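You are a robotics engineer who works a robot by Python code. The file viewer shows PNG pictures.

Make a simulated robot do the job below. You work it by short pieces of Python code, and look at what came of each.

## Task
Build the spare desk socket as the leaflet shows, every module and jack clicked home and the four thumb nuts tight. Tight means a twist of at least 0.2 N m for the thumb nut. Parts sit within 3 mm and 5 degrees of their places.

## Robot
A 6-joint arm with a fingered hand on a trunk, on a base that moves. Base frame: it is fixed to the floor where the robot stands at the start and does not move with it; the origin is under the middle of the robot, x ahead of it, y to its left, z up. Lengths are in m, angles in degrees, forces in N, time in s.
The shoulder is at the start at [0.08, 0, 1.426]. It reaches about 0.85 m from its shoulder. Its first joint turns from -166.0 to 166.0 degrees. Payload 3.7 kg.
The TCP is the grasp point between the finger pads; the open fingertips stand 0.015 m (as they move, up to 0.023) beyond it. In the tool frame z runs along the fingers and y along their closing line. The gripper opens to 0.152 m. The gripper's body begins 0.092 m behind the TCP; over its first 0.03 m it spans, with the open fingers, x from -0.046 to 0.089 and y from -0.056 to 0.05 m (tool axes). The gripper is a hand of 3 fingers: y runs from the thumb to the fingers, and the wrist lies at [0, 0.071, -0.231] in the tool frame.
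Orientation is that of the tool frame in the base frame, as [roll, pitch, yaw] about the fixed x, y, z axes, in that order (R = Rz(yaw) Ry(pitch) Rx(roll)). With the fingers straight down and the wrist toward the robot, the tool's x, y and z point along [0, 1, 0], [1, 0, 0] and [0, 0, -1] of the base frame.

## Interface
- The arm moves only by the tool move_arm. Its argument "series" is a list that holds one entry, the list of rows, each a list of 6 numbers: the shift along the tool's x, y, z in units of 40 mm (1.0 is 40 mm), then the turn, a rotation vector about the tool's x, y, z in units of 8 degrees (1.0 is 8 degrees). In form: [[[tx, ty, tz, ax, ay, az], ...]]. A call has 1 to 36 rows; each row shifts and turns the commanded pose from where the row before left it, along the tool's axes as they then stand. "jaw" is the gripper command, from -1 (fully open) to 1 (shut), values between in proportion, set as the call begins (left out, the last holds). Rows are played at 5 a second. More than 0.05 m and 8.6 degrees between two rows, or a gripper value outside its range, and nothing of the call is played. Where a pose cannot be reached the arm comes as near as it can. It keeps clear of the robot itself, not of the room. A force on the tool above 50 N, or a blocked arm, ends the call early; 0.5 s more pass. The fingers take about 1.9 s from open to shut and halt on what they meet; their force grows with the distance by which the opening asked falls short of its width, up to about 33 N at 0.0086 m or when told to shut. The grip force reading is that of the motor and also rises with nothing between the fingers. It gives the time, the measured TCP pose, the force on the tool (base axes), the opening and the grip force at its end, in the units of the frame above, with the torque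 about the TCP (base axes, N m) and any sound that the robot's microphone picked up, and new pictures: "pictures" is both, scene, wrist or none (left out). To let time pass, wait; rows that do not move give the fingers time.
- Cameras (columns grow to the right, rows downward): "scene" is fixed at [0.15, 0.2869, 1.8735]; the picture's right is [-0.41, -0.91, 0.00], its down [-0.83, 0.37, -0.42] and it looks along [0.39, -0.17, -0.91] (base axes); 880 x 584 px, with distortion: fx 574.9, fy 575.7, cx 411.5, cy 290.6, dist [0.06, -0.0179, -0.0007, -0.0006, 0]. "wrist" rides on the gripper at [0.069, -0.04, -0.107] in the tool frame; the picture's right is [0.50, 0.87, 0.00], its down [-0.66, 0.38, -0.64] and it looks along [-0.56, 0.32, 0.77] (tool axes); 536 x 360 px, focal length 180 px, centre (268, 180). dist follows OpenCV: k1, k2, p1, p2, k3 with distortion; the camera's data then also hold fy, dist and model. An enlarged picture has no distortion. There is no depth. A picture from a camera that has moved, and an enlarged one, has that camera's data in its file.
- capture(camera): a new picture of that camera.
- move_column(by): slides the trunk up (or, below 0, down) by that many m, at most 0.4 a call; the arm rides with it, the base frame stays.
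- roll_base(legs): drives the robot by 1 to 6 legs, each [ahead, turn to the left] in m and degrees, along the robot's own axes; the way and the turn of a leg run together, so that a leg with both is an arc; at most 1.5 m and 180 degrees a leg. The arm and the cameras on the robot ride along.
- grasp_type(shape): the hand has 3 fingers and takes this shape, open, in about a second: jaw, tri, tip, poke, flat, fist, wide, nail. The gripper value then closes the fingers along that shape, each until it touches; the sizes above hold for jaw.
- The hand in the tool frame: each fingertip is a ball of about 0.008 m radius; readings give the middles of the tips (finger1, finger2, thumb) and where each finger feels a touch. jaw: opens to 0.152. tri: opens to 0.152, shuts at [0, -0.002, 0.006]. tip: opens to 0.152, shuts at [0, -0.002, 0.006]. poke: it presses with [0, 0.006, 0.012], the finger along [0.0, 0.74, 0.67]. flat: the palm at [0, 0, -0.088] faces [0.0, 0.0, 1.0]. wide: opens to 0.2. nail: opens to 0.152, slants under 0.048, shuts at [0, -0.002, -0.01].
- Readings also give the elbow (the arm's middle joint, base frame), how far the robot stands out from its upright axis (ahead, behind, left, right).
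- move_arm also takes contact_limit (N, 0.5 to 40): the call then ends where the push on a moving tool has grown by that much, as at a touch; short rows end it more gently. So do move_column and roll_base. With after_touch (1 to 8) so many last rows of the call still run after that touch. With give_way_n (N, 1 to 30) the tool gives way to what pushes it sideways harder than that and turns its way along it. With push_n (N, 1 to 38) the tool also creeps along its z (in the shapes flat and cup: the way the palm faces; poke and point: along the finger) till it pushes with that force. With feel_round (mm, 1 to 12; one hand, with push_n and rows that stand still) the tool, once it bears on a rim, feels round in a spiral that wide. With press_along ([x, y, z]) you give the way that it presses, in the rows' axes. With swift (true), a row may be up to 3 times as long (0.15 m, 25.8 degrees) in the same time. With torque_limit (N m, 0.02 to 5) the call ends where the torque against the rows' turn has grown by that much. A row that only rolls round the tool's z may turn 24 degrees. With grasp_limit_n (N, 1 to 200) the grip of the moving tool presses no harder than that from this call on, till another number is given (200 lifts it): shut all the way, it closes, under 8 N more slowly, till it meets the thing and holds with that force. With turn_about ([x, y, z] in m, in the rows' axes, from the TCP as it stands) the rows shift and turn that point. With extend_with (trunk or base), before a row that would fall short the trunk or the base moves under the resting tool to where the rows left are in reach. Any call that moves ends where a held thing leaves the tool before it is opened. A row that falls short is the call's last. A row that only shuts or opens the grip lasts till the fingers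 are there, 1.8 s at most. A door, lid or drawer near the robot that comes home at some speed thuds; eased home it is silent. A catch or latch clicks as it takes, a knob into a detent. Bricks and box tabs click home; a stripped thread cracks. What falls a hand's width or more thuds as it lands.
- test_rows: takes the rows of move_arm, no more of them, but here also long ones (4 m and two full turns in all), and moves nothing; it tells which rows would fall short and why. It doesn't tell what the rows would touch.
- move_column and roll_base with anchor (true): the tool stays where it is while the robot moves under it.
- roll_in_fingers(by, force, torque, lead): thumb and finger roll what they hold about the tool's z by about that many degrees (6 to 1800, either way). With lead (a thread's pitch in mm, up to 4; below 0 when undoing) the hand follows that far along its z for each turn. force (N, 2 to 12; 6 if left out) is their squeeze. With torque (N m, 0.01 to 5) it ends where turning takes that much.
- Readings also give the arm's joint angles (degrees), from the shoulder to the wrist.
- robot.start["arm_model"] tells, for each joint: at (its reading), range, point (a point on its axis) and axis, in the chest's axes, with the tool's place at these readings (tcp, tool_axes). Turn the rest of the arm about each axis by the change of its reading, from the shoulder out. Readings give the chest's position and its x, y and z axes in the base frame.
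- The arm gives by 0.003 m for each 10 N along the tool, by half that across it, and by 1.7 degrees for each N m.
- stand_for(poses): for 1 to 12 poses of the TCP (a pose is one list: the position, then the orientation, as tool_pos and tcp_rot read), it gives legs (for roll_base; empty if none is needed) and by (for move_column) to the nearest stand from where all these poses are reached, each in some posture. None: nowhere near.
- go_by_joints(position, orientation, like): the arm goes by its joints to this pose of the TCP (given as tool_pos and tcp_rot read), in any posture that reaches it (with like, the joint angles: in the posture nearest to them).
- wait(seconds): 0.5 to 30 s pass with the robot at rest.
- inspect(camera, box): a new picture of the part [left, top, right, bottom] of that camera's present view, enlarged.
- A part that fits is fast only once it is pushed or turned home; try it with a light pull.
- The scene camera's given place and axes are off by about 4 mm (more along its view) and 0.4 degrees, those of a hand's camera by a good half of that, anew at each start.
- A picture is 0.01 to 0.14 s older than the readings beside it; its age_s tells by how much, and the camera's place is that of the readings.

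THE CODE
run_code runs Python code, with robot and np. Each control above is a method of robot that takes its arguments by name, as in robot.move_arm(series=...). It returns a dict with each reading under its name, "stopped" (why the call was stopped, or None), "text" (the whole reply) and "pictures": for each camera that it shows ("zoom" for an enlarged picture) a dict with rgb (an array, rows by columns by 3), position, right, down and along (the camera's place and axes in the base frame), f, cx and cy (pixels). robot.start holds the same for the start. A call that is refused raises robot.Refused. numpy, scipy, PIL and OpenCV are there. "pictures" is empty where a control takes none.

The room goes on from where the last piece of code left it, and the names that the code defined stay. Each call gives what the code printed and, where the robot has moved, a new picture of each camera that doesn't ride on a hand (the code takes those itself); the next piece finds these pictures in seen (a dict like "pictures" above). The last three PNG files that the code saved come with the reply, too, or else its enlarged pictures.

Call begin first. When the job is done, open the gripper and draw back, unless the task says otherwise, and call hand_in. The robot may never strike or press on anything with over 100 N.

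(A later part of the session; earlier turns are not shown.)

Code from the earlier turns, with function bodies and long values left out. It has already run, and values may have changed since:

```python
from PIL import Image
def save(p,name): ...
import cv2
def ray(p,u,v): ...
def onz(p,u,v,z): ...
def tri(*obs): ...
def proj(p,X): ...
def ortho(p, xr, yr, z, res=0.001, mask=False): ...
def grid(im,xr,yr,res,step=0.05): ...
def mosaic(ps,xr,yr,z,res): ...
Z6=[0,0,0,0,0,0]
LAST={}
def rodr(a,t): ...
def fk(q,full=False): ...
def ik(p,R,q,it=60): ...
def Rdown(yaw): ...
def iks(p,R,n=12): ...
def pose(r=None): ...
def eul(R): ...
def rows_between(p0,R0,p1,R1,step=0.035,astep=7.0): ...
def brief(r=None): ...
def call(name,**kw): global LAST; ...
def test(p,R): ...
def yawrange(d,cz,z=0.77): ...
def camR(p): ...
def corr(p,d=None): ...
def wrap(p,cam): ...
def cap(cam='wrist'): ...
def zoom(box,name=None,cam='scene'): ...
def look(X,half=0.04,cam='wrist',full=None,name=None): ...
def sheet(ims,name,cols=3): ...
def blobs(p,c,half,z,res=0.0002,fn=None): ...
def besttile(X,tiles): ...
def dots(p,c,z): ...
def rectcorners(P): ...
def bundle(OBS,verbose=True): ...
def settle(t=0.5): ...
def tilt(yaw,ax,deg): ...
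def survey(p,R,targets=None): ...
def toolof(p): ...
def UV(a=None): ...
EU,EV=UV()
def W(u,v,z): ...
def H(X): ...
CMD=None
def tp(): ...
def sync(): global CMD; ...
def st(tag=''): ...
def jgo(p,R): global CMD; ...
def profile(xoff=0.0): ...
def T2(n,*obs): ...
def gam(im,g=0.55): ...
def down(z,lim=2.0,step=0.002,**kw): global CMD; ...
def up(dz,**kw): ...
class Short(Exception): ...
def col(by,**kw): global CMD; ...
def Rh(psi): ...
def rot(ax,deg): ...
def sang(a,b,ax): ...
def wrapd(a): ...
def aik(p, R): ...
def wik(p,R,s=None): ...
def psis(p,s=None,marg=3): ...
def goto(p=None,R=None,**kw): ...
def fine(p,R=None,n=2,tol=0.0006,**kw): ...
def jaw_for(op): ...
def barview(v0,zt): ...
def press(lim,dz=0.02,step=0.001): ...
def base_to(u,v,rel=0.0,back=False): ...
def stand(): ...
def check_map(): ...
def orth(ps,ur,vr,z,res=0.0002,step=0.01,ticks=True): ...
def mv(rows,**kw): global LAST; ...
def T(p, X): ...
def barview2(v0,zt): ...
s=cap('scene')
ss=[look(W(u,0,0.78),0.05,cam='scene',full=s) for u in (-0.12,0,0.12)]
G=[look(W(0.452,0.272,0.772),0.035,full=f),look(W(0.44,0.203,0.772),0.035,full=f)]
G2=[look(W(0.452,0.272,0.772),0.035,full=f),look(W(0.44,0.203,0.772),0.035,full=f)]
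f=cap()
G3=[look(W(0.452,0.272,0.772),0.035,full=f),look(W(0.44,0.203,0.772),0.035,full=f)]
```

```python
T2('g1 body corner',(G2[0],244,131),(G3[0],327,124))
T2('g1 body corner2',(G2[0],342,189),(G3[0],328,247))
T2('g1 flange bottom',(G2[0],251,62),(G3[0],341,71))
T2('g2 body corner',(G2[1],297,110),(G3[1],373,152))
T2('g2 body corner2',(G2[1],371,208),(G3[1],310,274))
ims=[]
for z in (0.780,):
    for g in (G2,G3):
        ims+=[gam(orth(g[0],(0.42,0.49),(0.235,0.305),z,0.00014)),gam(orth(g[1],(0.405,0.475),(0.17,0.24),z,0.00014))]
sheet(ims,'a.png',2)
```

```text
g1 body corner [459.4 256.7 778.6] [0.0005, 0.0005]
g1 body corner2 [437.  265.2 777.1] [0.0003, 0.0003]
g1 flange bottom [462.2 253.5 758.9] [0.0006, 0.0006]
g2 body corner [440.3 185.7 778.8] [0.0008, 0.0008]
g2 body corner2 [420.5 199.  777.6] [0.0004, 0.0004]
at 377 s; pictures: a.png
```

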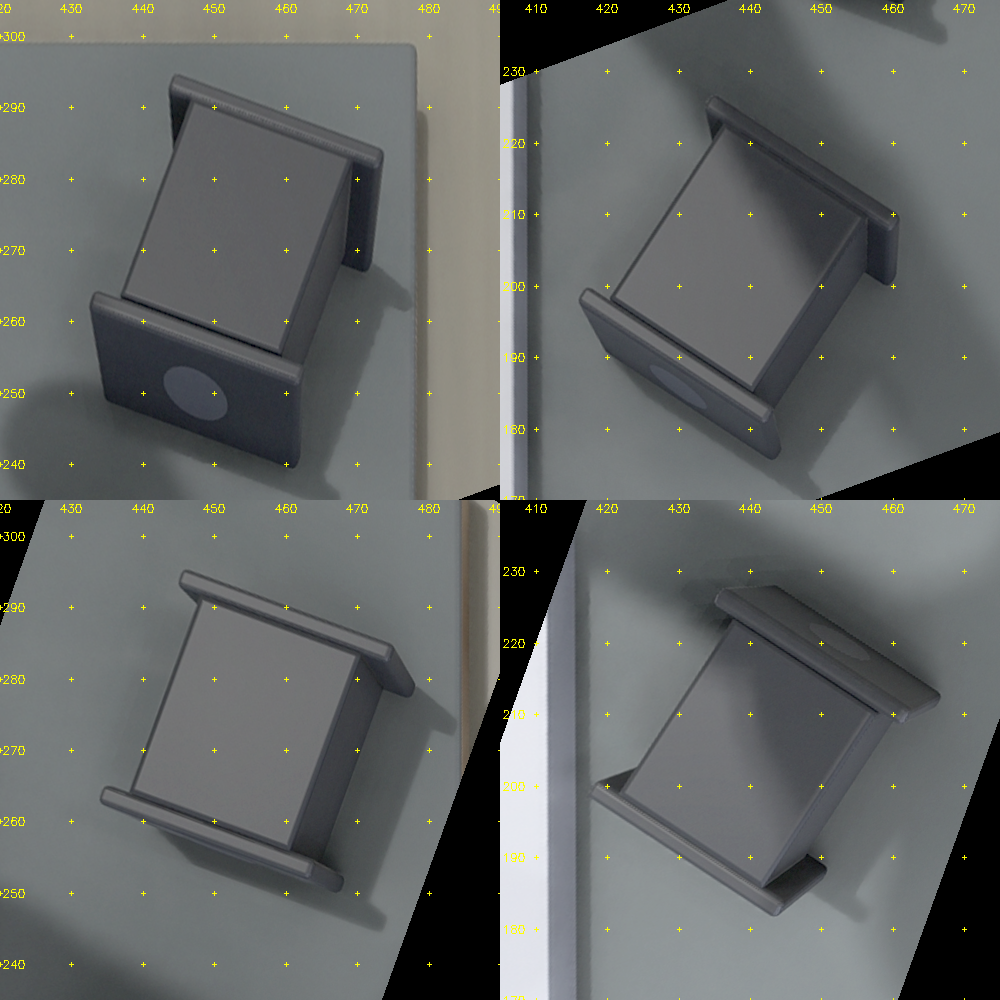

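```python
def czs(u,v,psi,zs=(0.78,0.82),s=None,marg=3):
    s=s or stand()
    ok=[round(cz,3) for cz in np.arange(1.1,1.48,0.005) if all(wik(W(u,v,z),Rh(psi),s[:3]+(cz,))[1]>marg for z in zs)]
    return (ok[0],ok[-1]) if ok else None
for n,a in dict(g1_40=(0.454,0.273,40),g2_27=(0.44,0.205,27),g2_m153=(0.44,0.205,-153),g2_m145=(0.44,0.205,-145),L150=(-0.186,0,150),Rm30=(0.186,0,-30),brown=(0,-0.019,0)).items():
    print(n,czs(*a),czs(*a,zs=(0.78,0.80)))
s=cap('scene');ss=[look(W(u,0,0.788),0.04,cam='scene',full=s) for u in (-0.186,0.186)]
sheet([gam(orth(ss[0],(-0.215,-0.155),(-0.05,0.05),0.788,0.000125),0.9),gam(orth(ss[1],(0.155,0.215),(-0.05,0.05),0.788,0.000125),0.9)],'a.png',2)
```

```text
g1_40 (np.float64(1.1), np.float64(1.25)) (np.float64(1.1), np.float64(1.25))
g2_27 (np.float64(1.1), np.float64(1.38)) (np.float64(1.1), np.float64(1.38))
g2_m153 None (np.float64(1.255), np.float64(1.265))
g2_m145 (np.float64(1.265), np.float64(1.28)) (np.float64(1.245), np.float64(1.28))
L150 (np.float64(1.305), np.float64(1.44)) (np.float64(1.285), np.float64(1.44))
Rm30 (np.float64(1.26), np.float64(1.475)) (np.float64(1.24), np.float64(1.475))
brown (np.float64(1.21), np.float64(1.475)) (np.float64(1.19), np.float64(1.475))
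at 377 s; pictures: a.png
```

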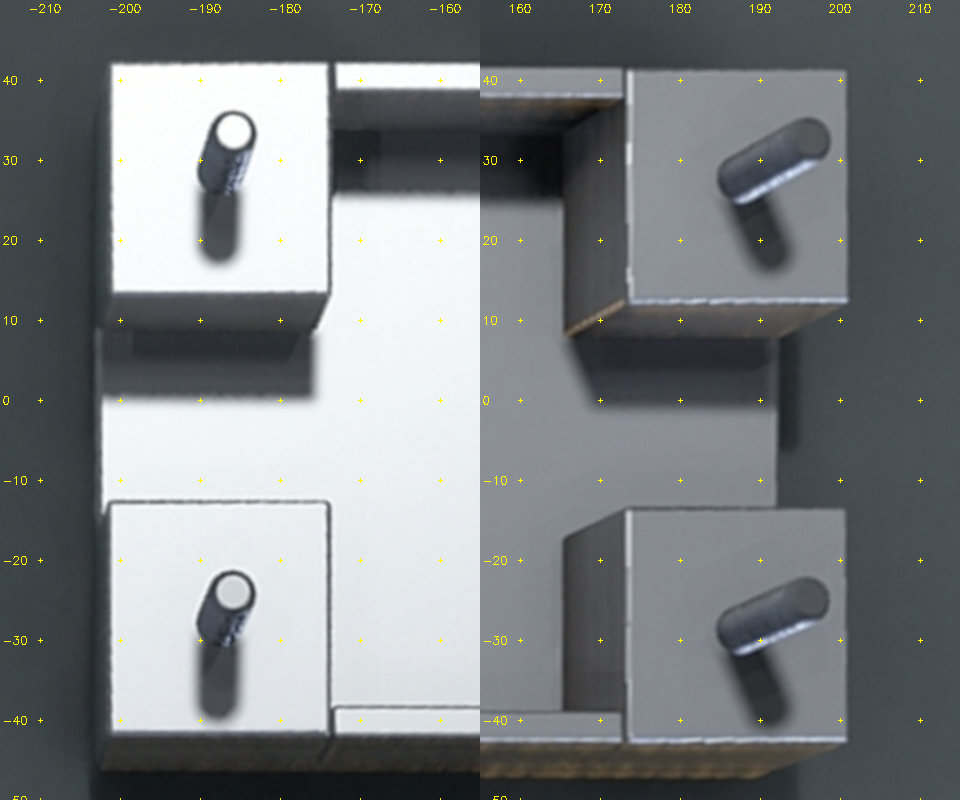

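```python
def dirv(a): return EU*np.cos(np.radians(a))+EV*np.sin(np.radians(a))
goto(W(0.40,0.2,0.90),Rh(-60))
jgo(W(0.40,0.19,0.90),Rh(10)); settle(); sync()
c=W(0.4397,0.2052,0)+dirv(57)*0.0018
goto(c+[0,0,0.84],Rh(27),jaw=jaw_for(0.05))
fine(c+[0,0,0.812],Rh(27)); p,R=st()
f=cap(); z=look(W(0.44,0.205,0.779),0.035,full=f)
def mark(im,X,ur,vr,res,col=(255,0,0)):
    h=H(X);cv2.drawMarker(im,(int(round((h[0]-ur[0])/res)),int(round((vr[1]-h[1])/res))),col,cv2.MARKER_TILTED_CROSS,14,1);return im
def topview(z,X,half,zz,res=None,g=0.6):
    h=H(X);res=res or half/280;ur=(h[0]-half,h[0]+half);vr=(h[1]-half,h[1]+half)
    im=np.ascontiguousarray(gam(orth(z,ur,vr,zz,res),g))
    zt=z if isinstance(z,dict) else z[0]
    if zt['cam']=='wrist': mark(im,toolof(zt)[0],ur,vr,res)
    return im
sheet([topview(z,p,0.035,0.779),gam(z['rgb'])],'a.png',2)
```

```text
H [440.  207.7 811.7] cmd-meas [0. 0. 0.] rot [-179.7    -0.12  -45.69] F [0.14, 0.08, 0.41] open 0.0521 grip 0.2 q [38.9, 33.2, 0.0, 64.5, 36.9, -81.1, 112.9]
at 388 s; pictures: scene, a.png
```

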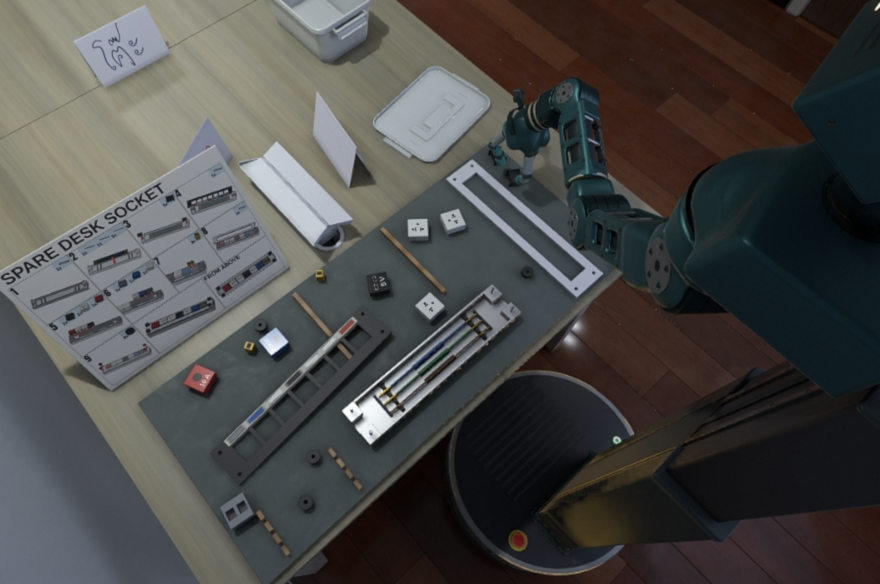

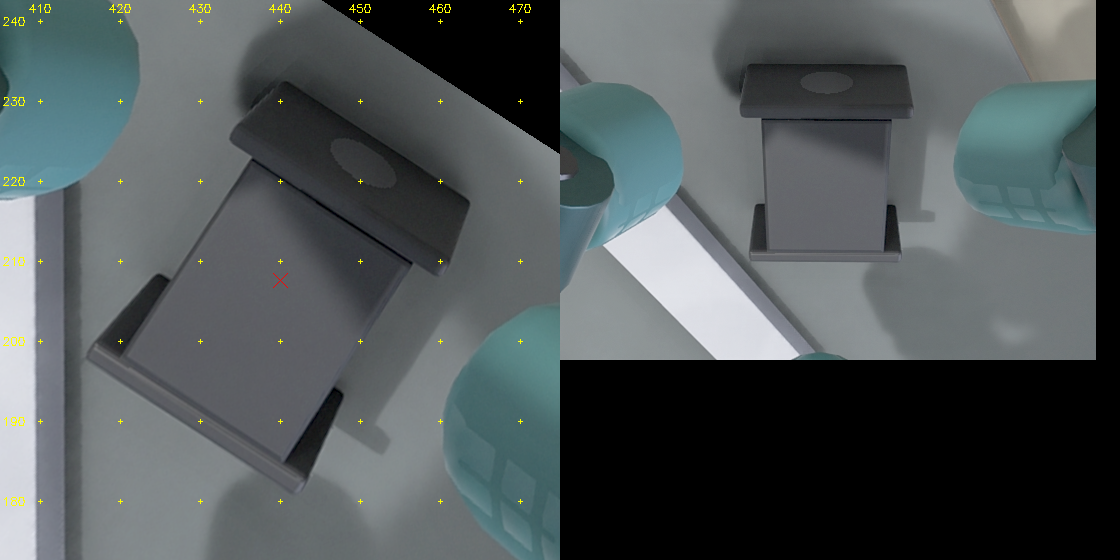

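```python
goto(CMD[0]-dirv(57)*0.0022+dirv(-33)*0.0008)
goto(np.r_[CMD[0][:2],0.783],step=0.003,contact_limit=2); settle(); st()
mv([Z6]*3,jaw=jaw_for(0.042),grasp_limit_n=6)
r=mv([Z6]*5,jaw=1,grasp_limit_n=6); settle(); p,R=st(); print(LAST['fingertips'],LAST.get('touch'))
f=cap(); z=look(W(0.44,0.205,0.779),0.03,full=f); im1=topview(z,p,0.035,0.779)
up(0.04,step=0.008); settle(); p2,R=st(); print(LAST.get('touch'))
f=cap(); z=look(p2,0.03,full=f)
sheet([im1,topview(z,p2,0.035,0.779+p2[2]-p[2]),gam(z['rgb'])],'a.png',3)
```

```text
H [440.3 205.9 783.1] cmd-meas [-0.8 -0.6 -0.1] rot [-179.77   -0.13  -45.73] F [-0.07, -0.03, 0.3] open 0.0521 grip 0.0 q [39.0, 33.2, 0.0, 58.3, 37.6, -76.2, 109.0]
 H [440.4 206.  782.8] cmd-meas [-0.9 -0.6  0.2] rot [-179.77   -0.13  -45.73] F [-0.09, -0.05, -0.23] open 0.0299 grip 5.8 q [39.0, 33.2, 0.0, 58.2, 37.6, -76.1, 109.0]
[[0.0178, 0.0103, 0.0047], [-0.0174, 0.0103, 0.0037], [-0.0006, -0.0223, 0.0055]] [[0.0148, 0.0044, 0.0046], [-0.011, 0.006, 0.0039], [0.003, -0.0158, 0.0055]]
 H [439.2 206.8 823. ] cmd-meas [ 0.3 -1.4 -0. ] rot [-179.68   -0.06  -45.77] F [-0.47, -0.11, -0.45] open 0.0306 grip 5.7 q [39.0, 32.8, 0.0, 67.6, 36.7, -83.3, 114.5]
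[[0.0141, 0.0051, 0.0044], [-0.0117, 0.0067, 0.0033], [0.0031, -0.0158, 0.0046]]
at 397 s; pictures: scene, a.png
```

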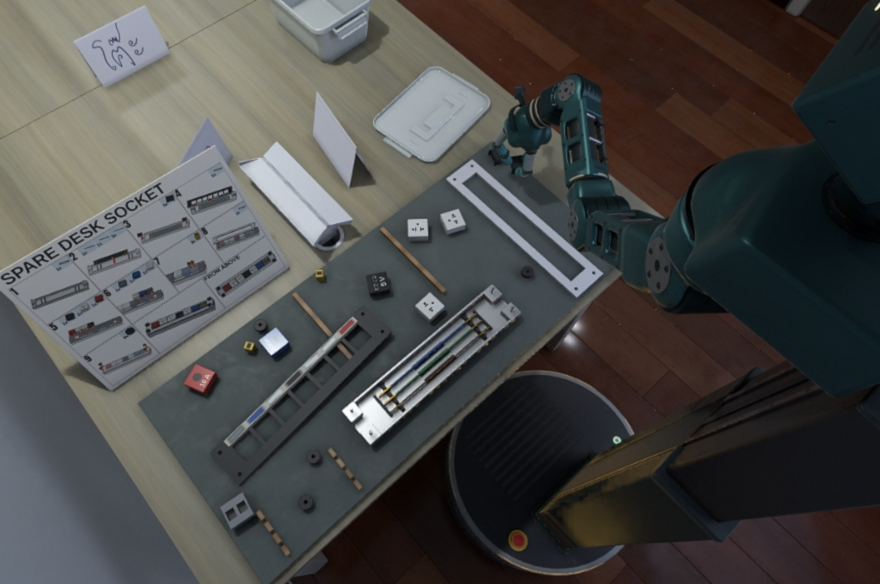

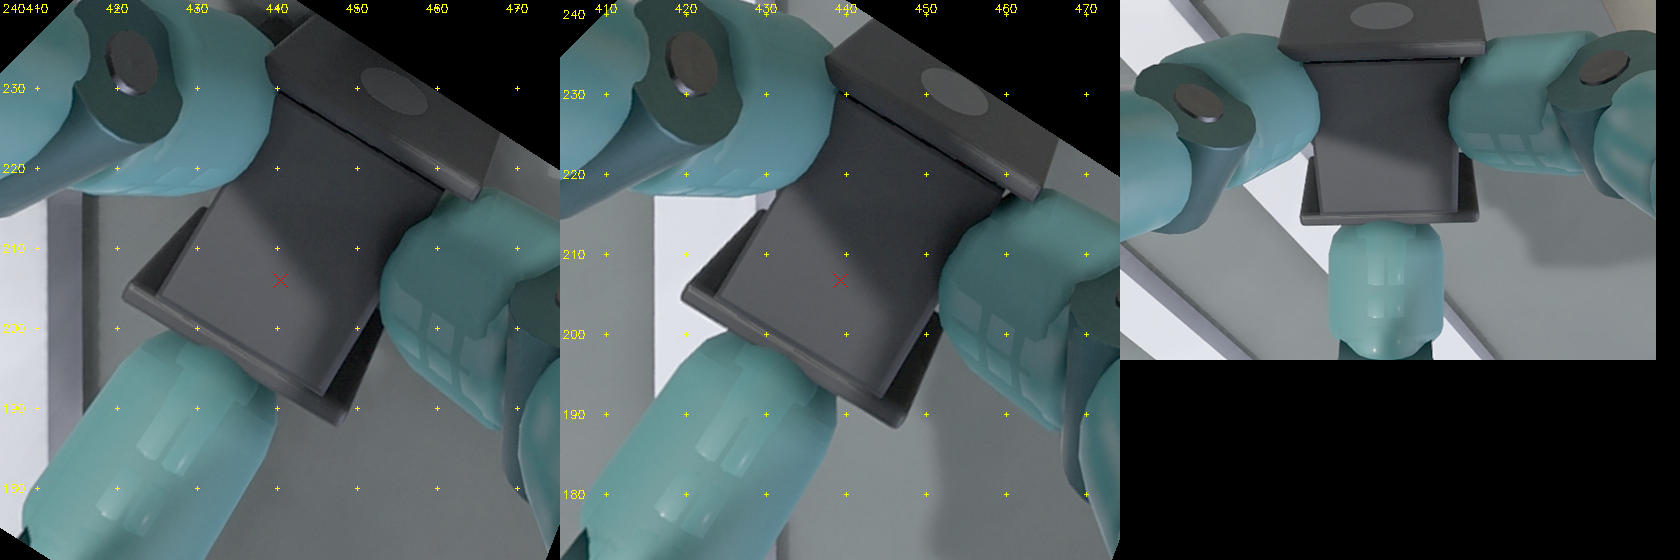

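```python
goto(W(0.30,0.12,0.86),Rh(40),step=0.025,astep=5)
col(1.39-LAST['chest position'][2])
goto(W(0.05,0.05,0.89),Rh(85),step=0.025,astep=5)
goto(W(-0.1816,0.0,0.845),Rh(148),step=0.025,astep=5)
fine(W(-0.1816,0.0,0.826),Rh(148),step=0.01); p,R=st(); print(LAST.get('touch'))
f=cap(); z=look(W(-0.187,0,0.80),0.04,full=f)
s=look(W(-0.187,0,0.79),0.04,cam='scene')
sheet([topview(z,W(-0.187,0,0),0.045,p[2]-0.0038),topview(z,W(-0.187,0,0),0.045,0.788),gam(z['rgb']),topview(s,W(-0.187,0,0),0.045,0.788)],'a.png',2); print(H(f['position']))
```

```text
chest [0.2043, -0.1559, 1.3876]
 H [-183.8   -0.6  826.5] cmd-meas [0. 0. 0.] rot [-179.99    0.07   75.34] F [-0.28, -0.01, 0.47] open 0.0287 grip 4.3 q [-48.2, 21.5, 0.0, 70.8, 39.7, -98.5, 83.3]
[[0.0141, 0.0055, 0.005], [-0.0102, 0.006, 0.0053], [0.003, -0.0157, 0.0061]]
[-0.26325977  0.00306161  0.93274299]
at 409 s; pictures: scene, a.png
```

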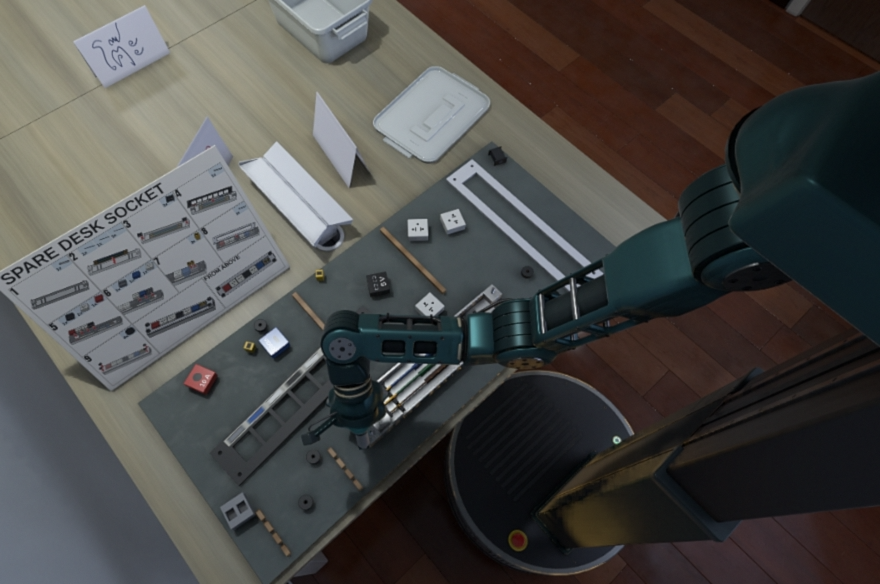

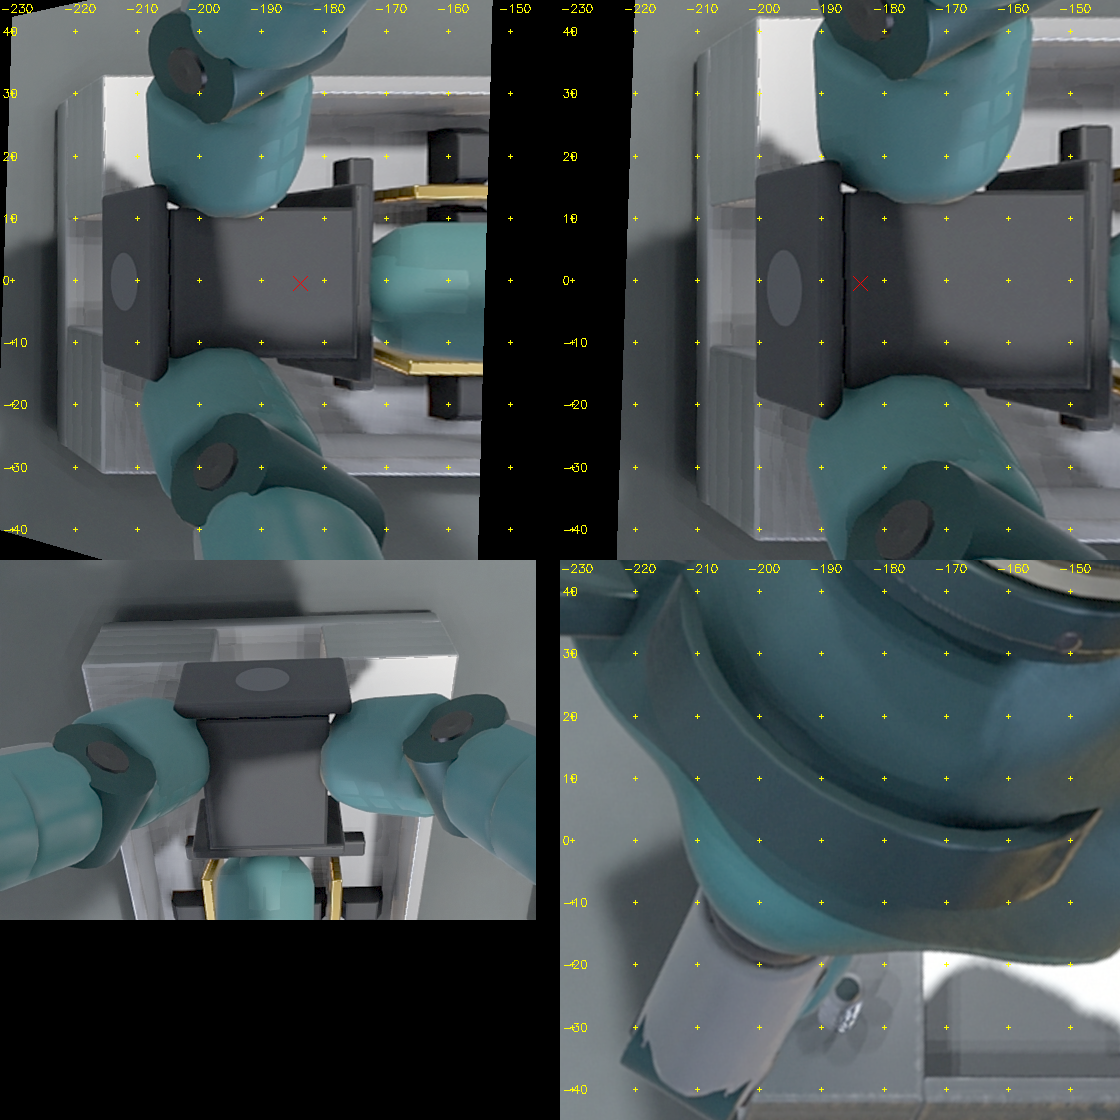

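```python
goto(CMD[0]+EU*0.0028+EV*0.0006)
r=down(0.795,2.0,0.001); p,R=st(); print(LAST['fingertips'],LAST.get('touch'))
f=cap(); z=look(W(-0.187,0,0.79),0.04,full=f)
sheet([topview(z,W(-0.187,0,0),0.045,p[2]-0.0038),topview(z,W(-0.187,0,0),0.045,0.788),gam(z['rgb'])],'a.png',3)
```

```text
stop: stopped in row 20: the force on the tool changed by as much as was asked; the commanded pose now lies on the row's line, as far along as the tool got
 H [-181.2   -0.3  809.9] cmd-meas [0. 0. 0.] rot [179.95  -0.02  75.44] F [0.22, 0.7, 0.67] open 0.0292 grip 4.5 q [-48.1, 21.7, 0.0, 66.9, 39.4, -95.7, 80.8]
[[0.0181, 0.01, 0.0057], [-0.0166, 0.0101, 0.0052], [0.0004, -0.0217, 0.0061]] [[0.0154, 0.0068, 0.0048], [-0.0093, 0.0055, 0.0046], [0.0035, -0.0165, 0.005]]
at 415 s; pictures: scene, a.png
```

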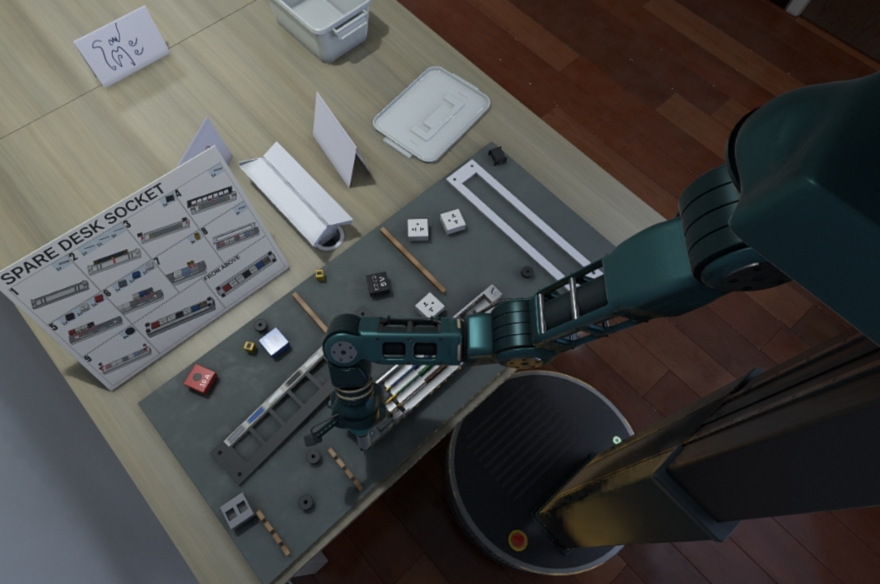

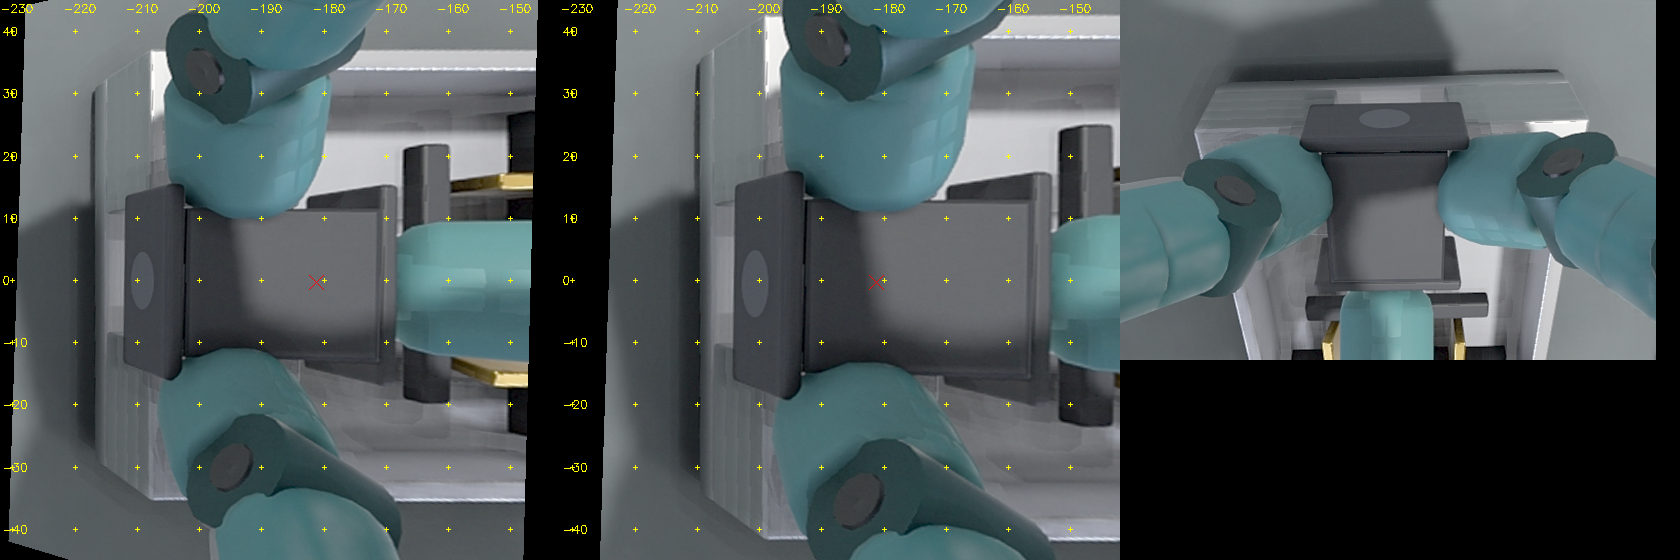

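```python
up(0.003)
goto(CMD[0]+EU*0.0014+EV*0.0004,tail=1)
r=down(0.795,2.5,0.001); p,R=st(); print(LAST['fingertips'],LAST.get('touch'))
f=cap(); z=look(W(-0.187,0,0.79),0.04,full=f)
sheet([topview(z,W(-0.187,0,0),0.045,p[2]-0.0038),topview(z,W(-0.187,0,0),0.045,0.788),gam(z['rgb'])],'a.png',3)
```

```text
stop: stopped in row 7: the force on the tool changed by as much as was asked; the commanded pose now lies on the row's line, as far along as the tool got
 H [-180.5   -0.8  808.6] cmd-meas [0. 0. 0.] rot [179.77  -0.13  75.59] F [-0.56, 2.16, 0.28] open 0.0294 grip 6.3 q [-48.0, 21.4, 0.0, 67.0, 39.3, -95.6, 80.4]
[[0.0181, 0.01, 0.0057], [-0.0176, 0.0096, 0.0048], [-0.0005, -0.0214, 0.0048]] [[0.0172, 0.0116, 0.0037], [-0.0098, 0.0063, 0.0052], [0.0015, -0.0182, 0.0038]]
at 419 s; pictures: scene, a.png
```

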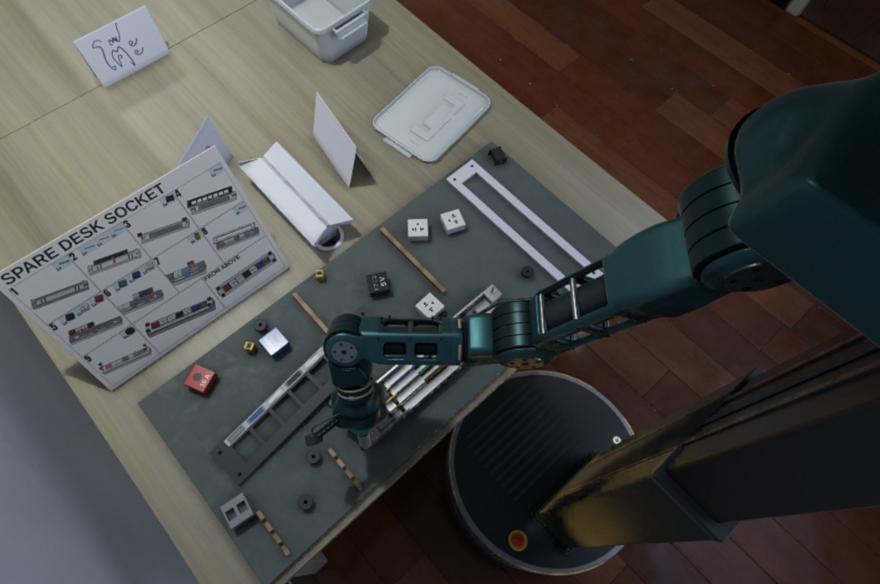

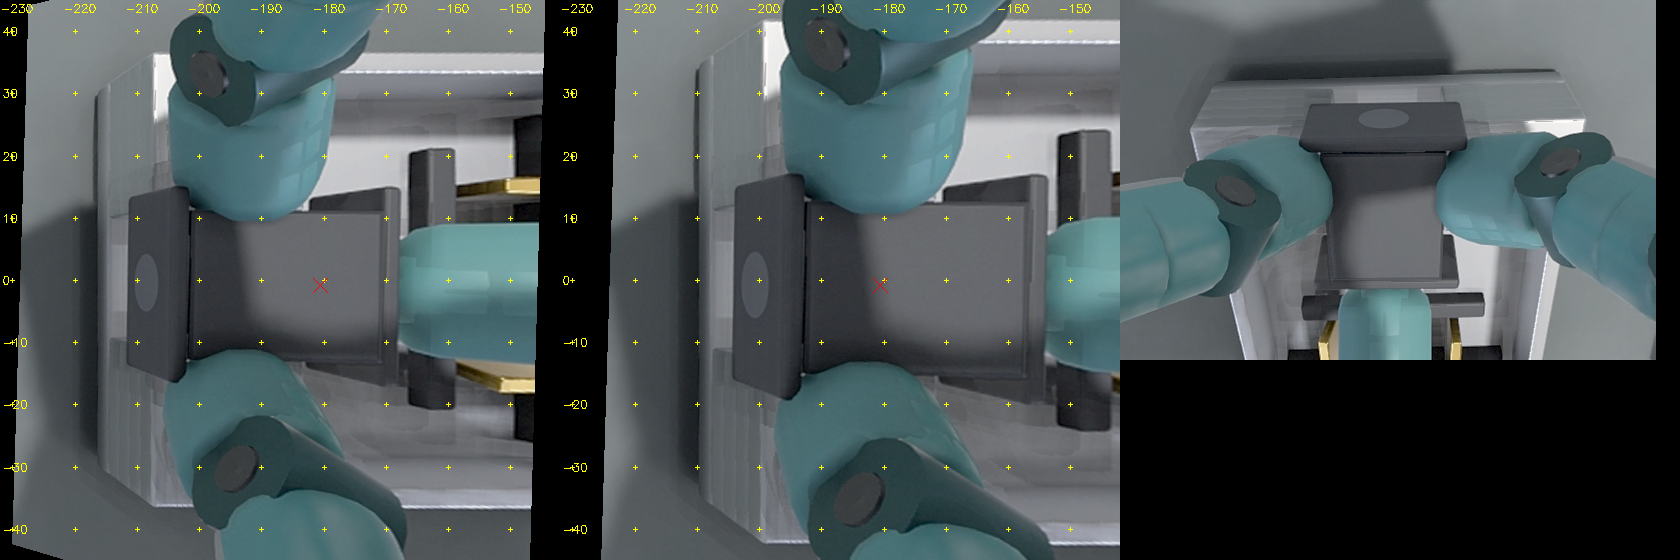

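```python
mv([Z6]*2,jaw=1,grasp_limit_n=2)
mv([Z6]*3,jaw=jaw_for(0.0335)); print(LAST['fingertips'],LAST['ft_force'],LAST.get('touch'))
goto(CMD[0]+[0,0,0.02],step=0.002)
if LAST['stopped']: up(0.015,step=0.004)
settle(); p,R=st()
f=cap(); z=look(W(-0.187,0,0.785),0.04,full=f)
sheet([topview(z,W(-0.187,0,0),0.045,0.788),gam(z['rgb'])],'a.png',3)
```

```text
[[0.0195, 0.0118, 0.0056], [-0.0192, 0.0107, 0.0052], [0.0002, -0.0246, 0.0061]] [-1.5, 2.8, 0.7] [[0.0206, 0.0198, 0.0014], None, [-0.007, -0.0253, 0.003]]
 H [-179.7   -0.1  827.9] cmd-meas [-0.8 -0.7  0.7] rot [179.91   0.03  75.15] F [0.23, 0.13, -0.01] open 0.0319 grip 0.1 q [-47.9, 20.9, 0.0, 72.1, 39.7, -99.0, 83.7]
at 424 s; pictures: scene, a.png
```

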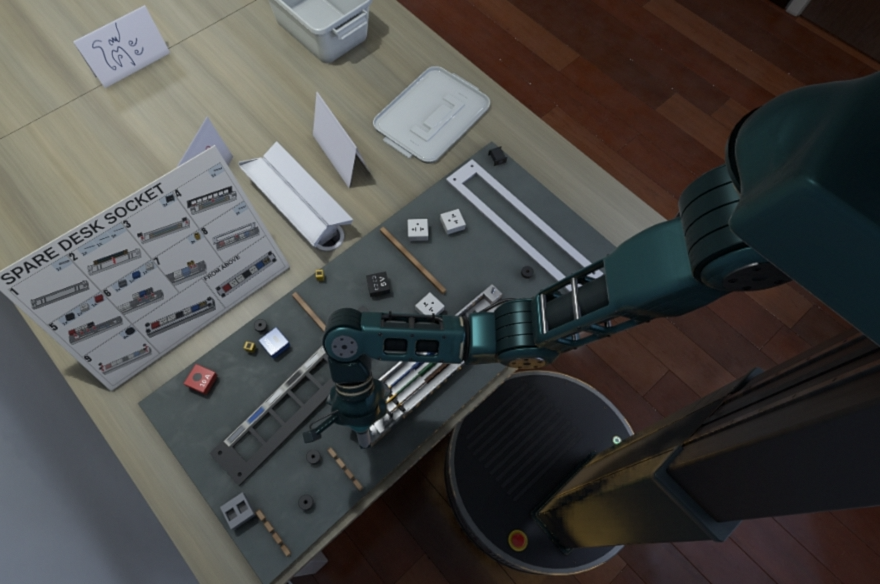

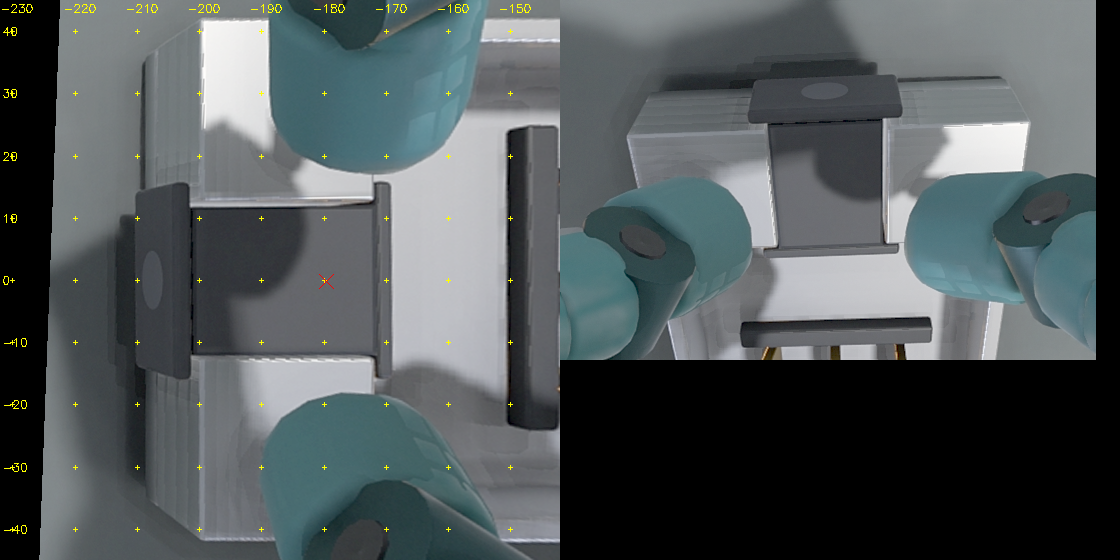

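```python
goto(W(-0.1865,0,0.822),Rh(150)); mv([Z6]*3,jaw=0.99,grasp_limit_n=8)
press(6,0.025,0.001)
up(0.04)
goto(W(0.0,-0.019,0.83),Rh(120)); fine(W(0.0,-0.019,0.806),Rh(120)); st()
f=cap(); zs_=[look(W(u,-0.019,0.78),0.025,full=f) for u in (-0.08,0.09)]
sheet([gam(orth([f]+zs_,(-0.14,0.14),(-0.04,0.03),0.782,0.0002))],'a.png',1)
press(1.0,0.012,0.0005)
```

```text
stop: stopped in row 24: the force on the tool changed by as much as was asked; the commanded pose now lies on the row's line, as far along as the tool got
press 6 [-187.     0.8  802.7] [0.0, 0.27, 0.96] None None
 H [ -0.3 -19.  805.9] cmd-meas [0. 0. 0.] rot [179.56  -0.04  47.6 ] F [0.08, 0.09, 0.01] open 0.0001 grip 7.6 q [-24.1, -6.0, 0.0, 102.4, 39.9, -99.3, 88.8]
stop: stopped in row 21: the force on the tool changed by as much as was asked; the commanded pose now lies on the row's line, as far along as the tool got
press 1.0 [  1.4 -20.  798.3] [-0.09, -0.37, 0.6] None None
at 442 s; pictures: scene, a.png
```

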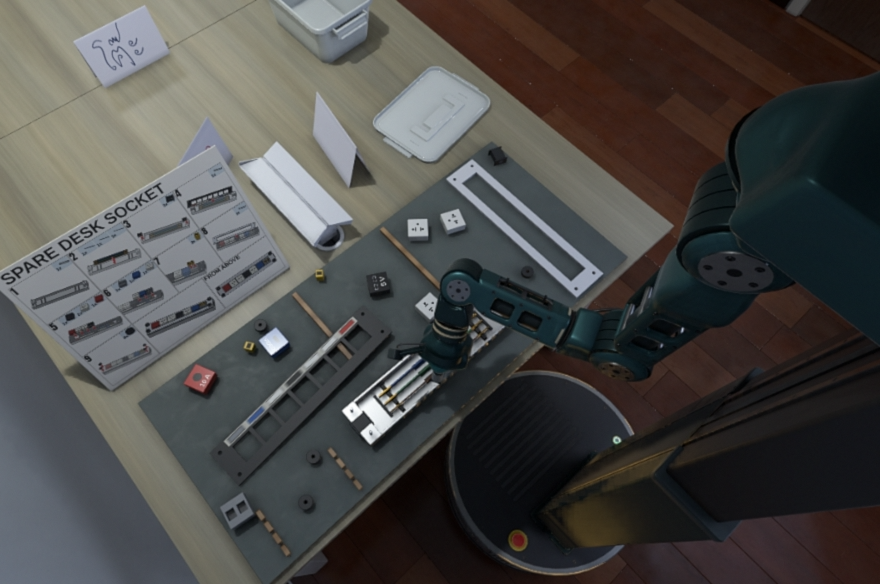

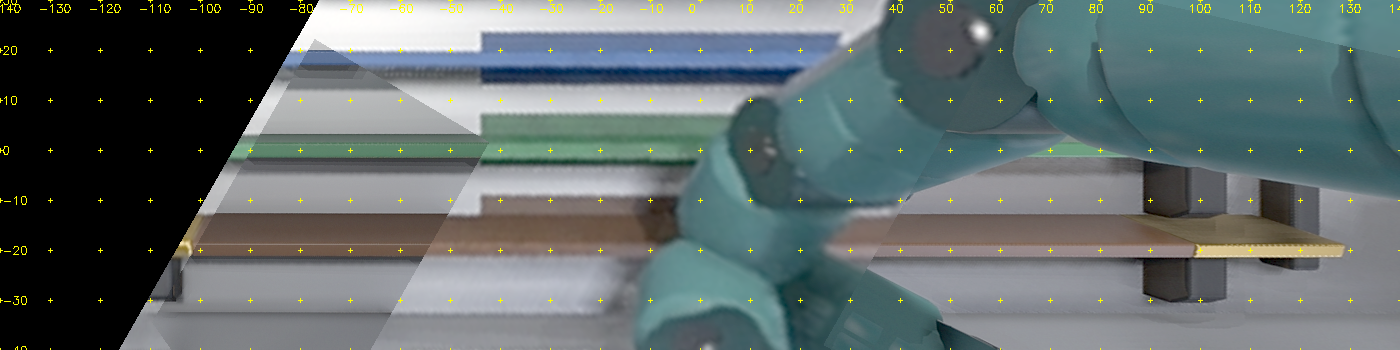

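```python
goto(CMD[0]+[0,0,-0.0003],tail=1)
goto(CMD[0]+EV*0.0022,step=0.0005,tail=2); print(LAST.get('mean force'))
goto(CMD[0]+[0,0,0.010],step=0.002); settle(); st()
f=cap(); zs_=[look(W(u,-0.01,0.78),0.025,full=f) for u in (-0.08,0.1)]
s=cap('scene');ss=[look(W(-0.12,0,0.78),0.04,cam='scene',full=s)]
sheet([gam(orth([f]+zs_,(-0.14,0.14),(-0.04,0.03),0.782,0.0002)),gam(orth(ss,(-0.21,-0.07),(-0.03,0.03),0.782,0.0001))],'a.png',1)
```

```text
[-0.53, 0.3, 1.4]
 H [  0.2 -17.7 808.1] cmd-meas [ 1.3 -0.  -0.1] rot [179.61   0.12  47.54] F [-0.09, 0.26, -0.18] open 0.0001 grip 8.1 q [-23.9, -5.7, 0.0, 102.4, 40.0, -99.7, 88.9]
at 446 s; pictures: scene, a.png
```

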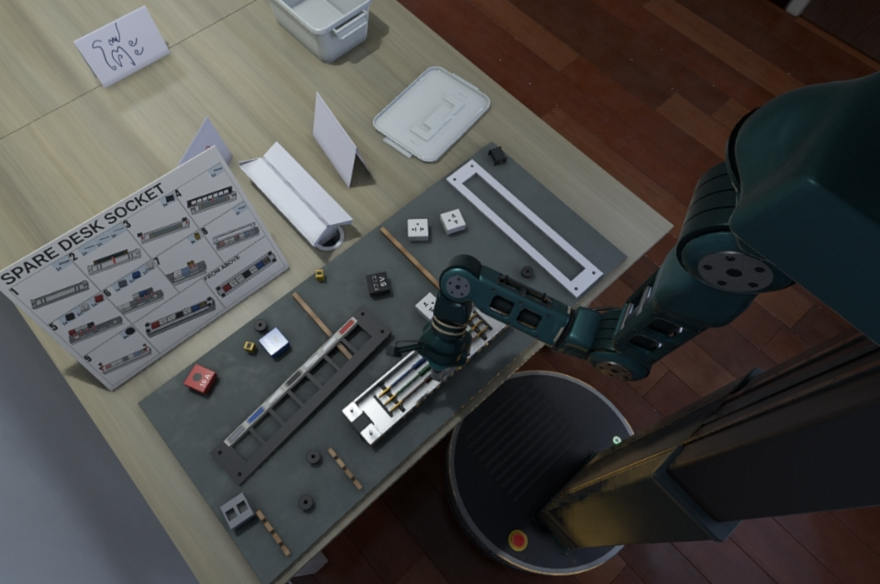

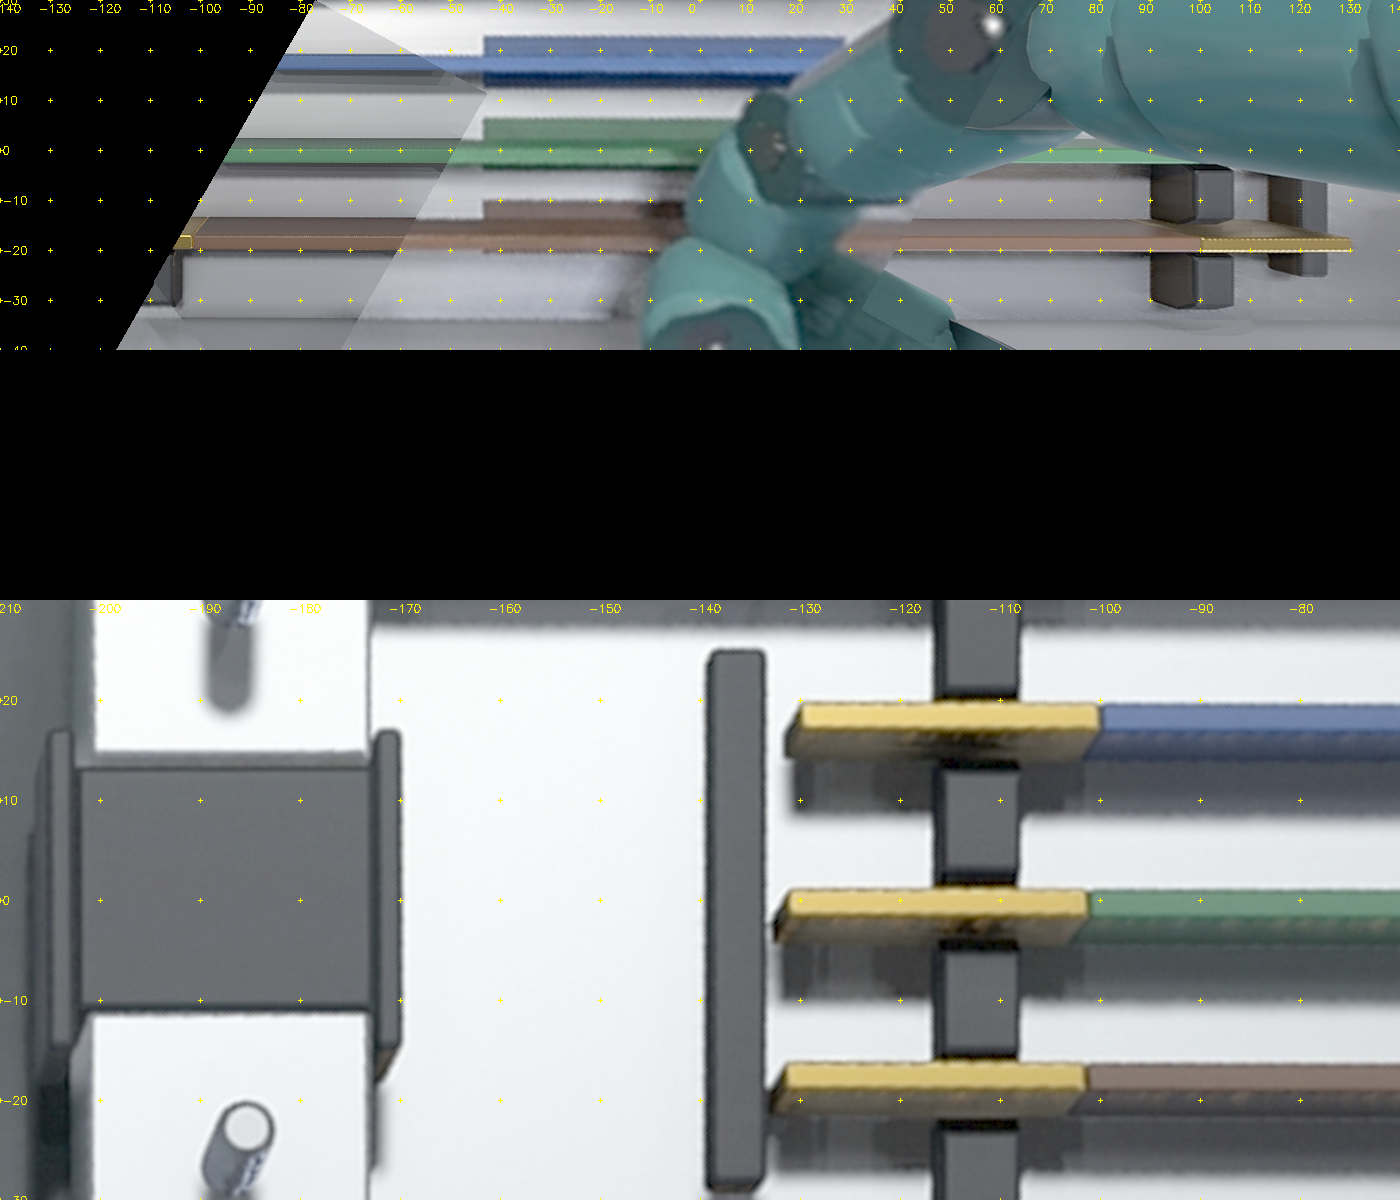

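```python
up(0.04)
goto(W(0.15,0.08,0.88),Rh(60),jaw=jaw_for(0.05))
goto(W(0.33,0.17,0.92),Rh(35))
col(1.245-LAST['chest position'][2])
print(czs(0.23,0.10,75),czs(0.23,0.10,-105),czs(0.23,0.1,85),czs(0.23,0.1,-95))
c=W(0.4533,0.2733,0)+dirv(70)*0.000
goto(c+[0,0,0.825],Rh(35))
fine(c+[0,0,0.812],Rh(39.5)); p,R=st()
f=cap(); z=look(W(0.454,0.273,0.779),0.035,full=f)
sheet([topview(z,p,0.035,0.779),gam(z['rgb'])],'a.png',2)
```

```text
chest [0.2033, -0.1565, 1.2445]
(np.float64(1.32), np.float64(1.475)) (np.float64(1.345), np.float64(1.475)) (np.float64(1.355), np.float64(1.475)) (np.float64(1.31), np.float64(1.475))
 H [453.2 273.  808.2] cmd-meas [0. 0. 0.] rot [-179.92   -0.11  -33.13] F [0.08, 0.04, 0.28] open 0.0488 grip 0.0 q [36.1, 52.4, 0.0, 40.1, 39.1, -83.1, 102.0]
at 457 s; pictures: scene, a.png
```

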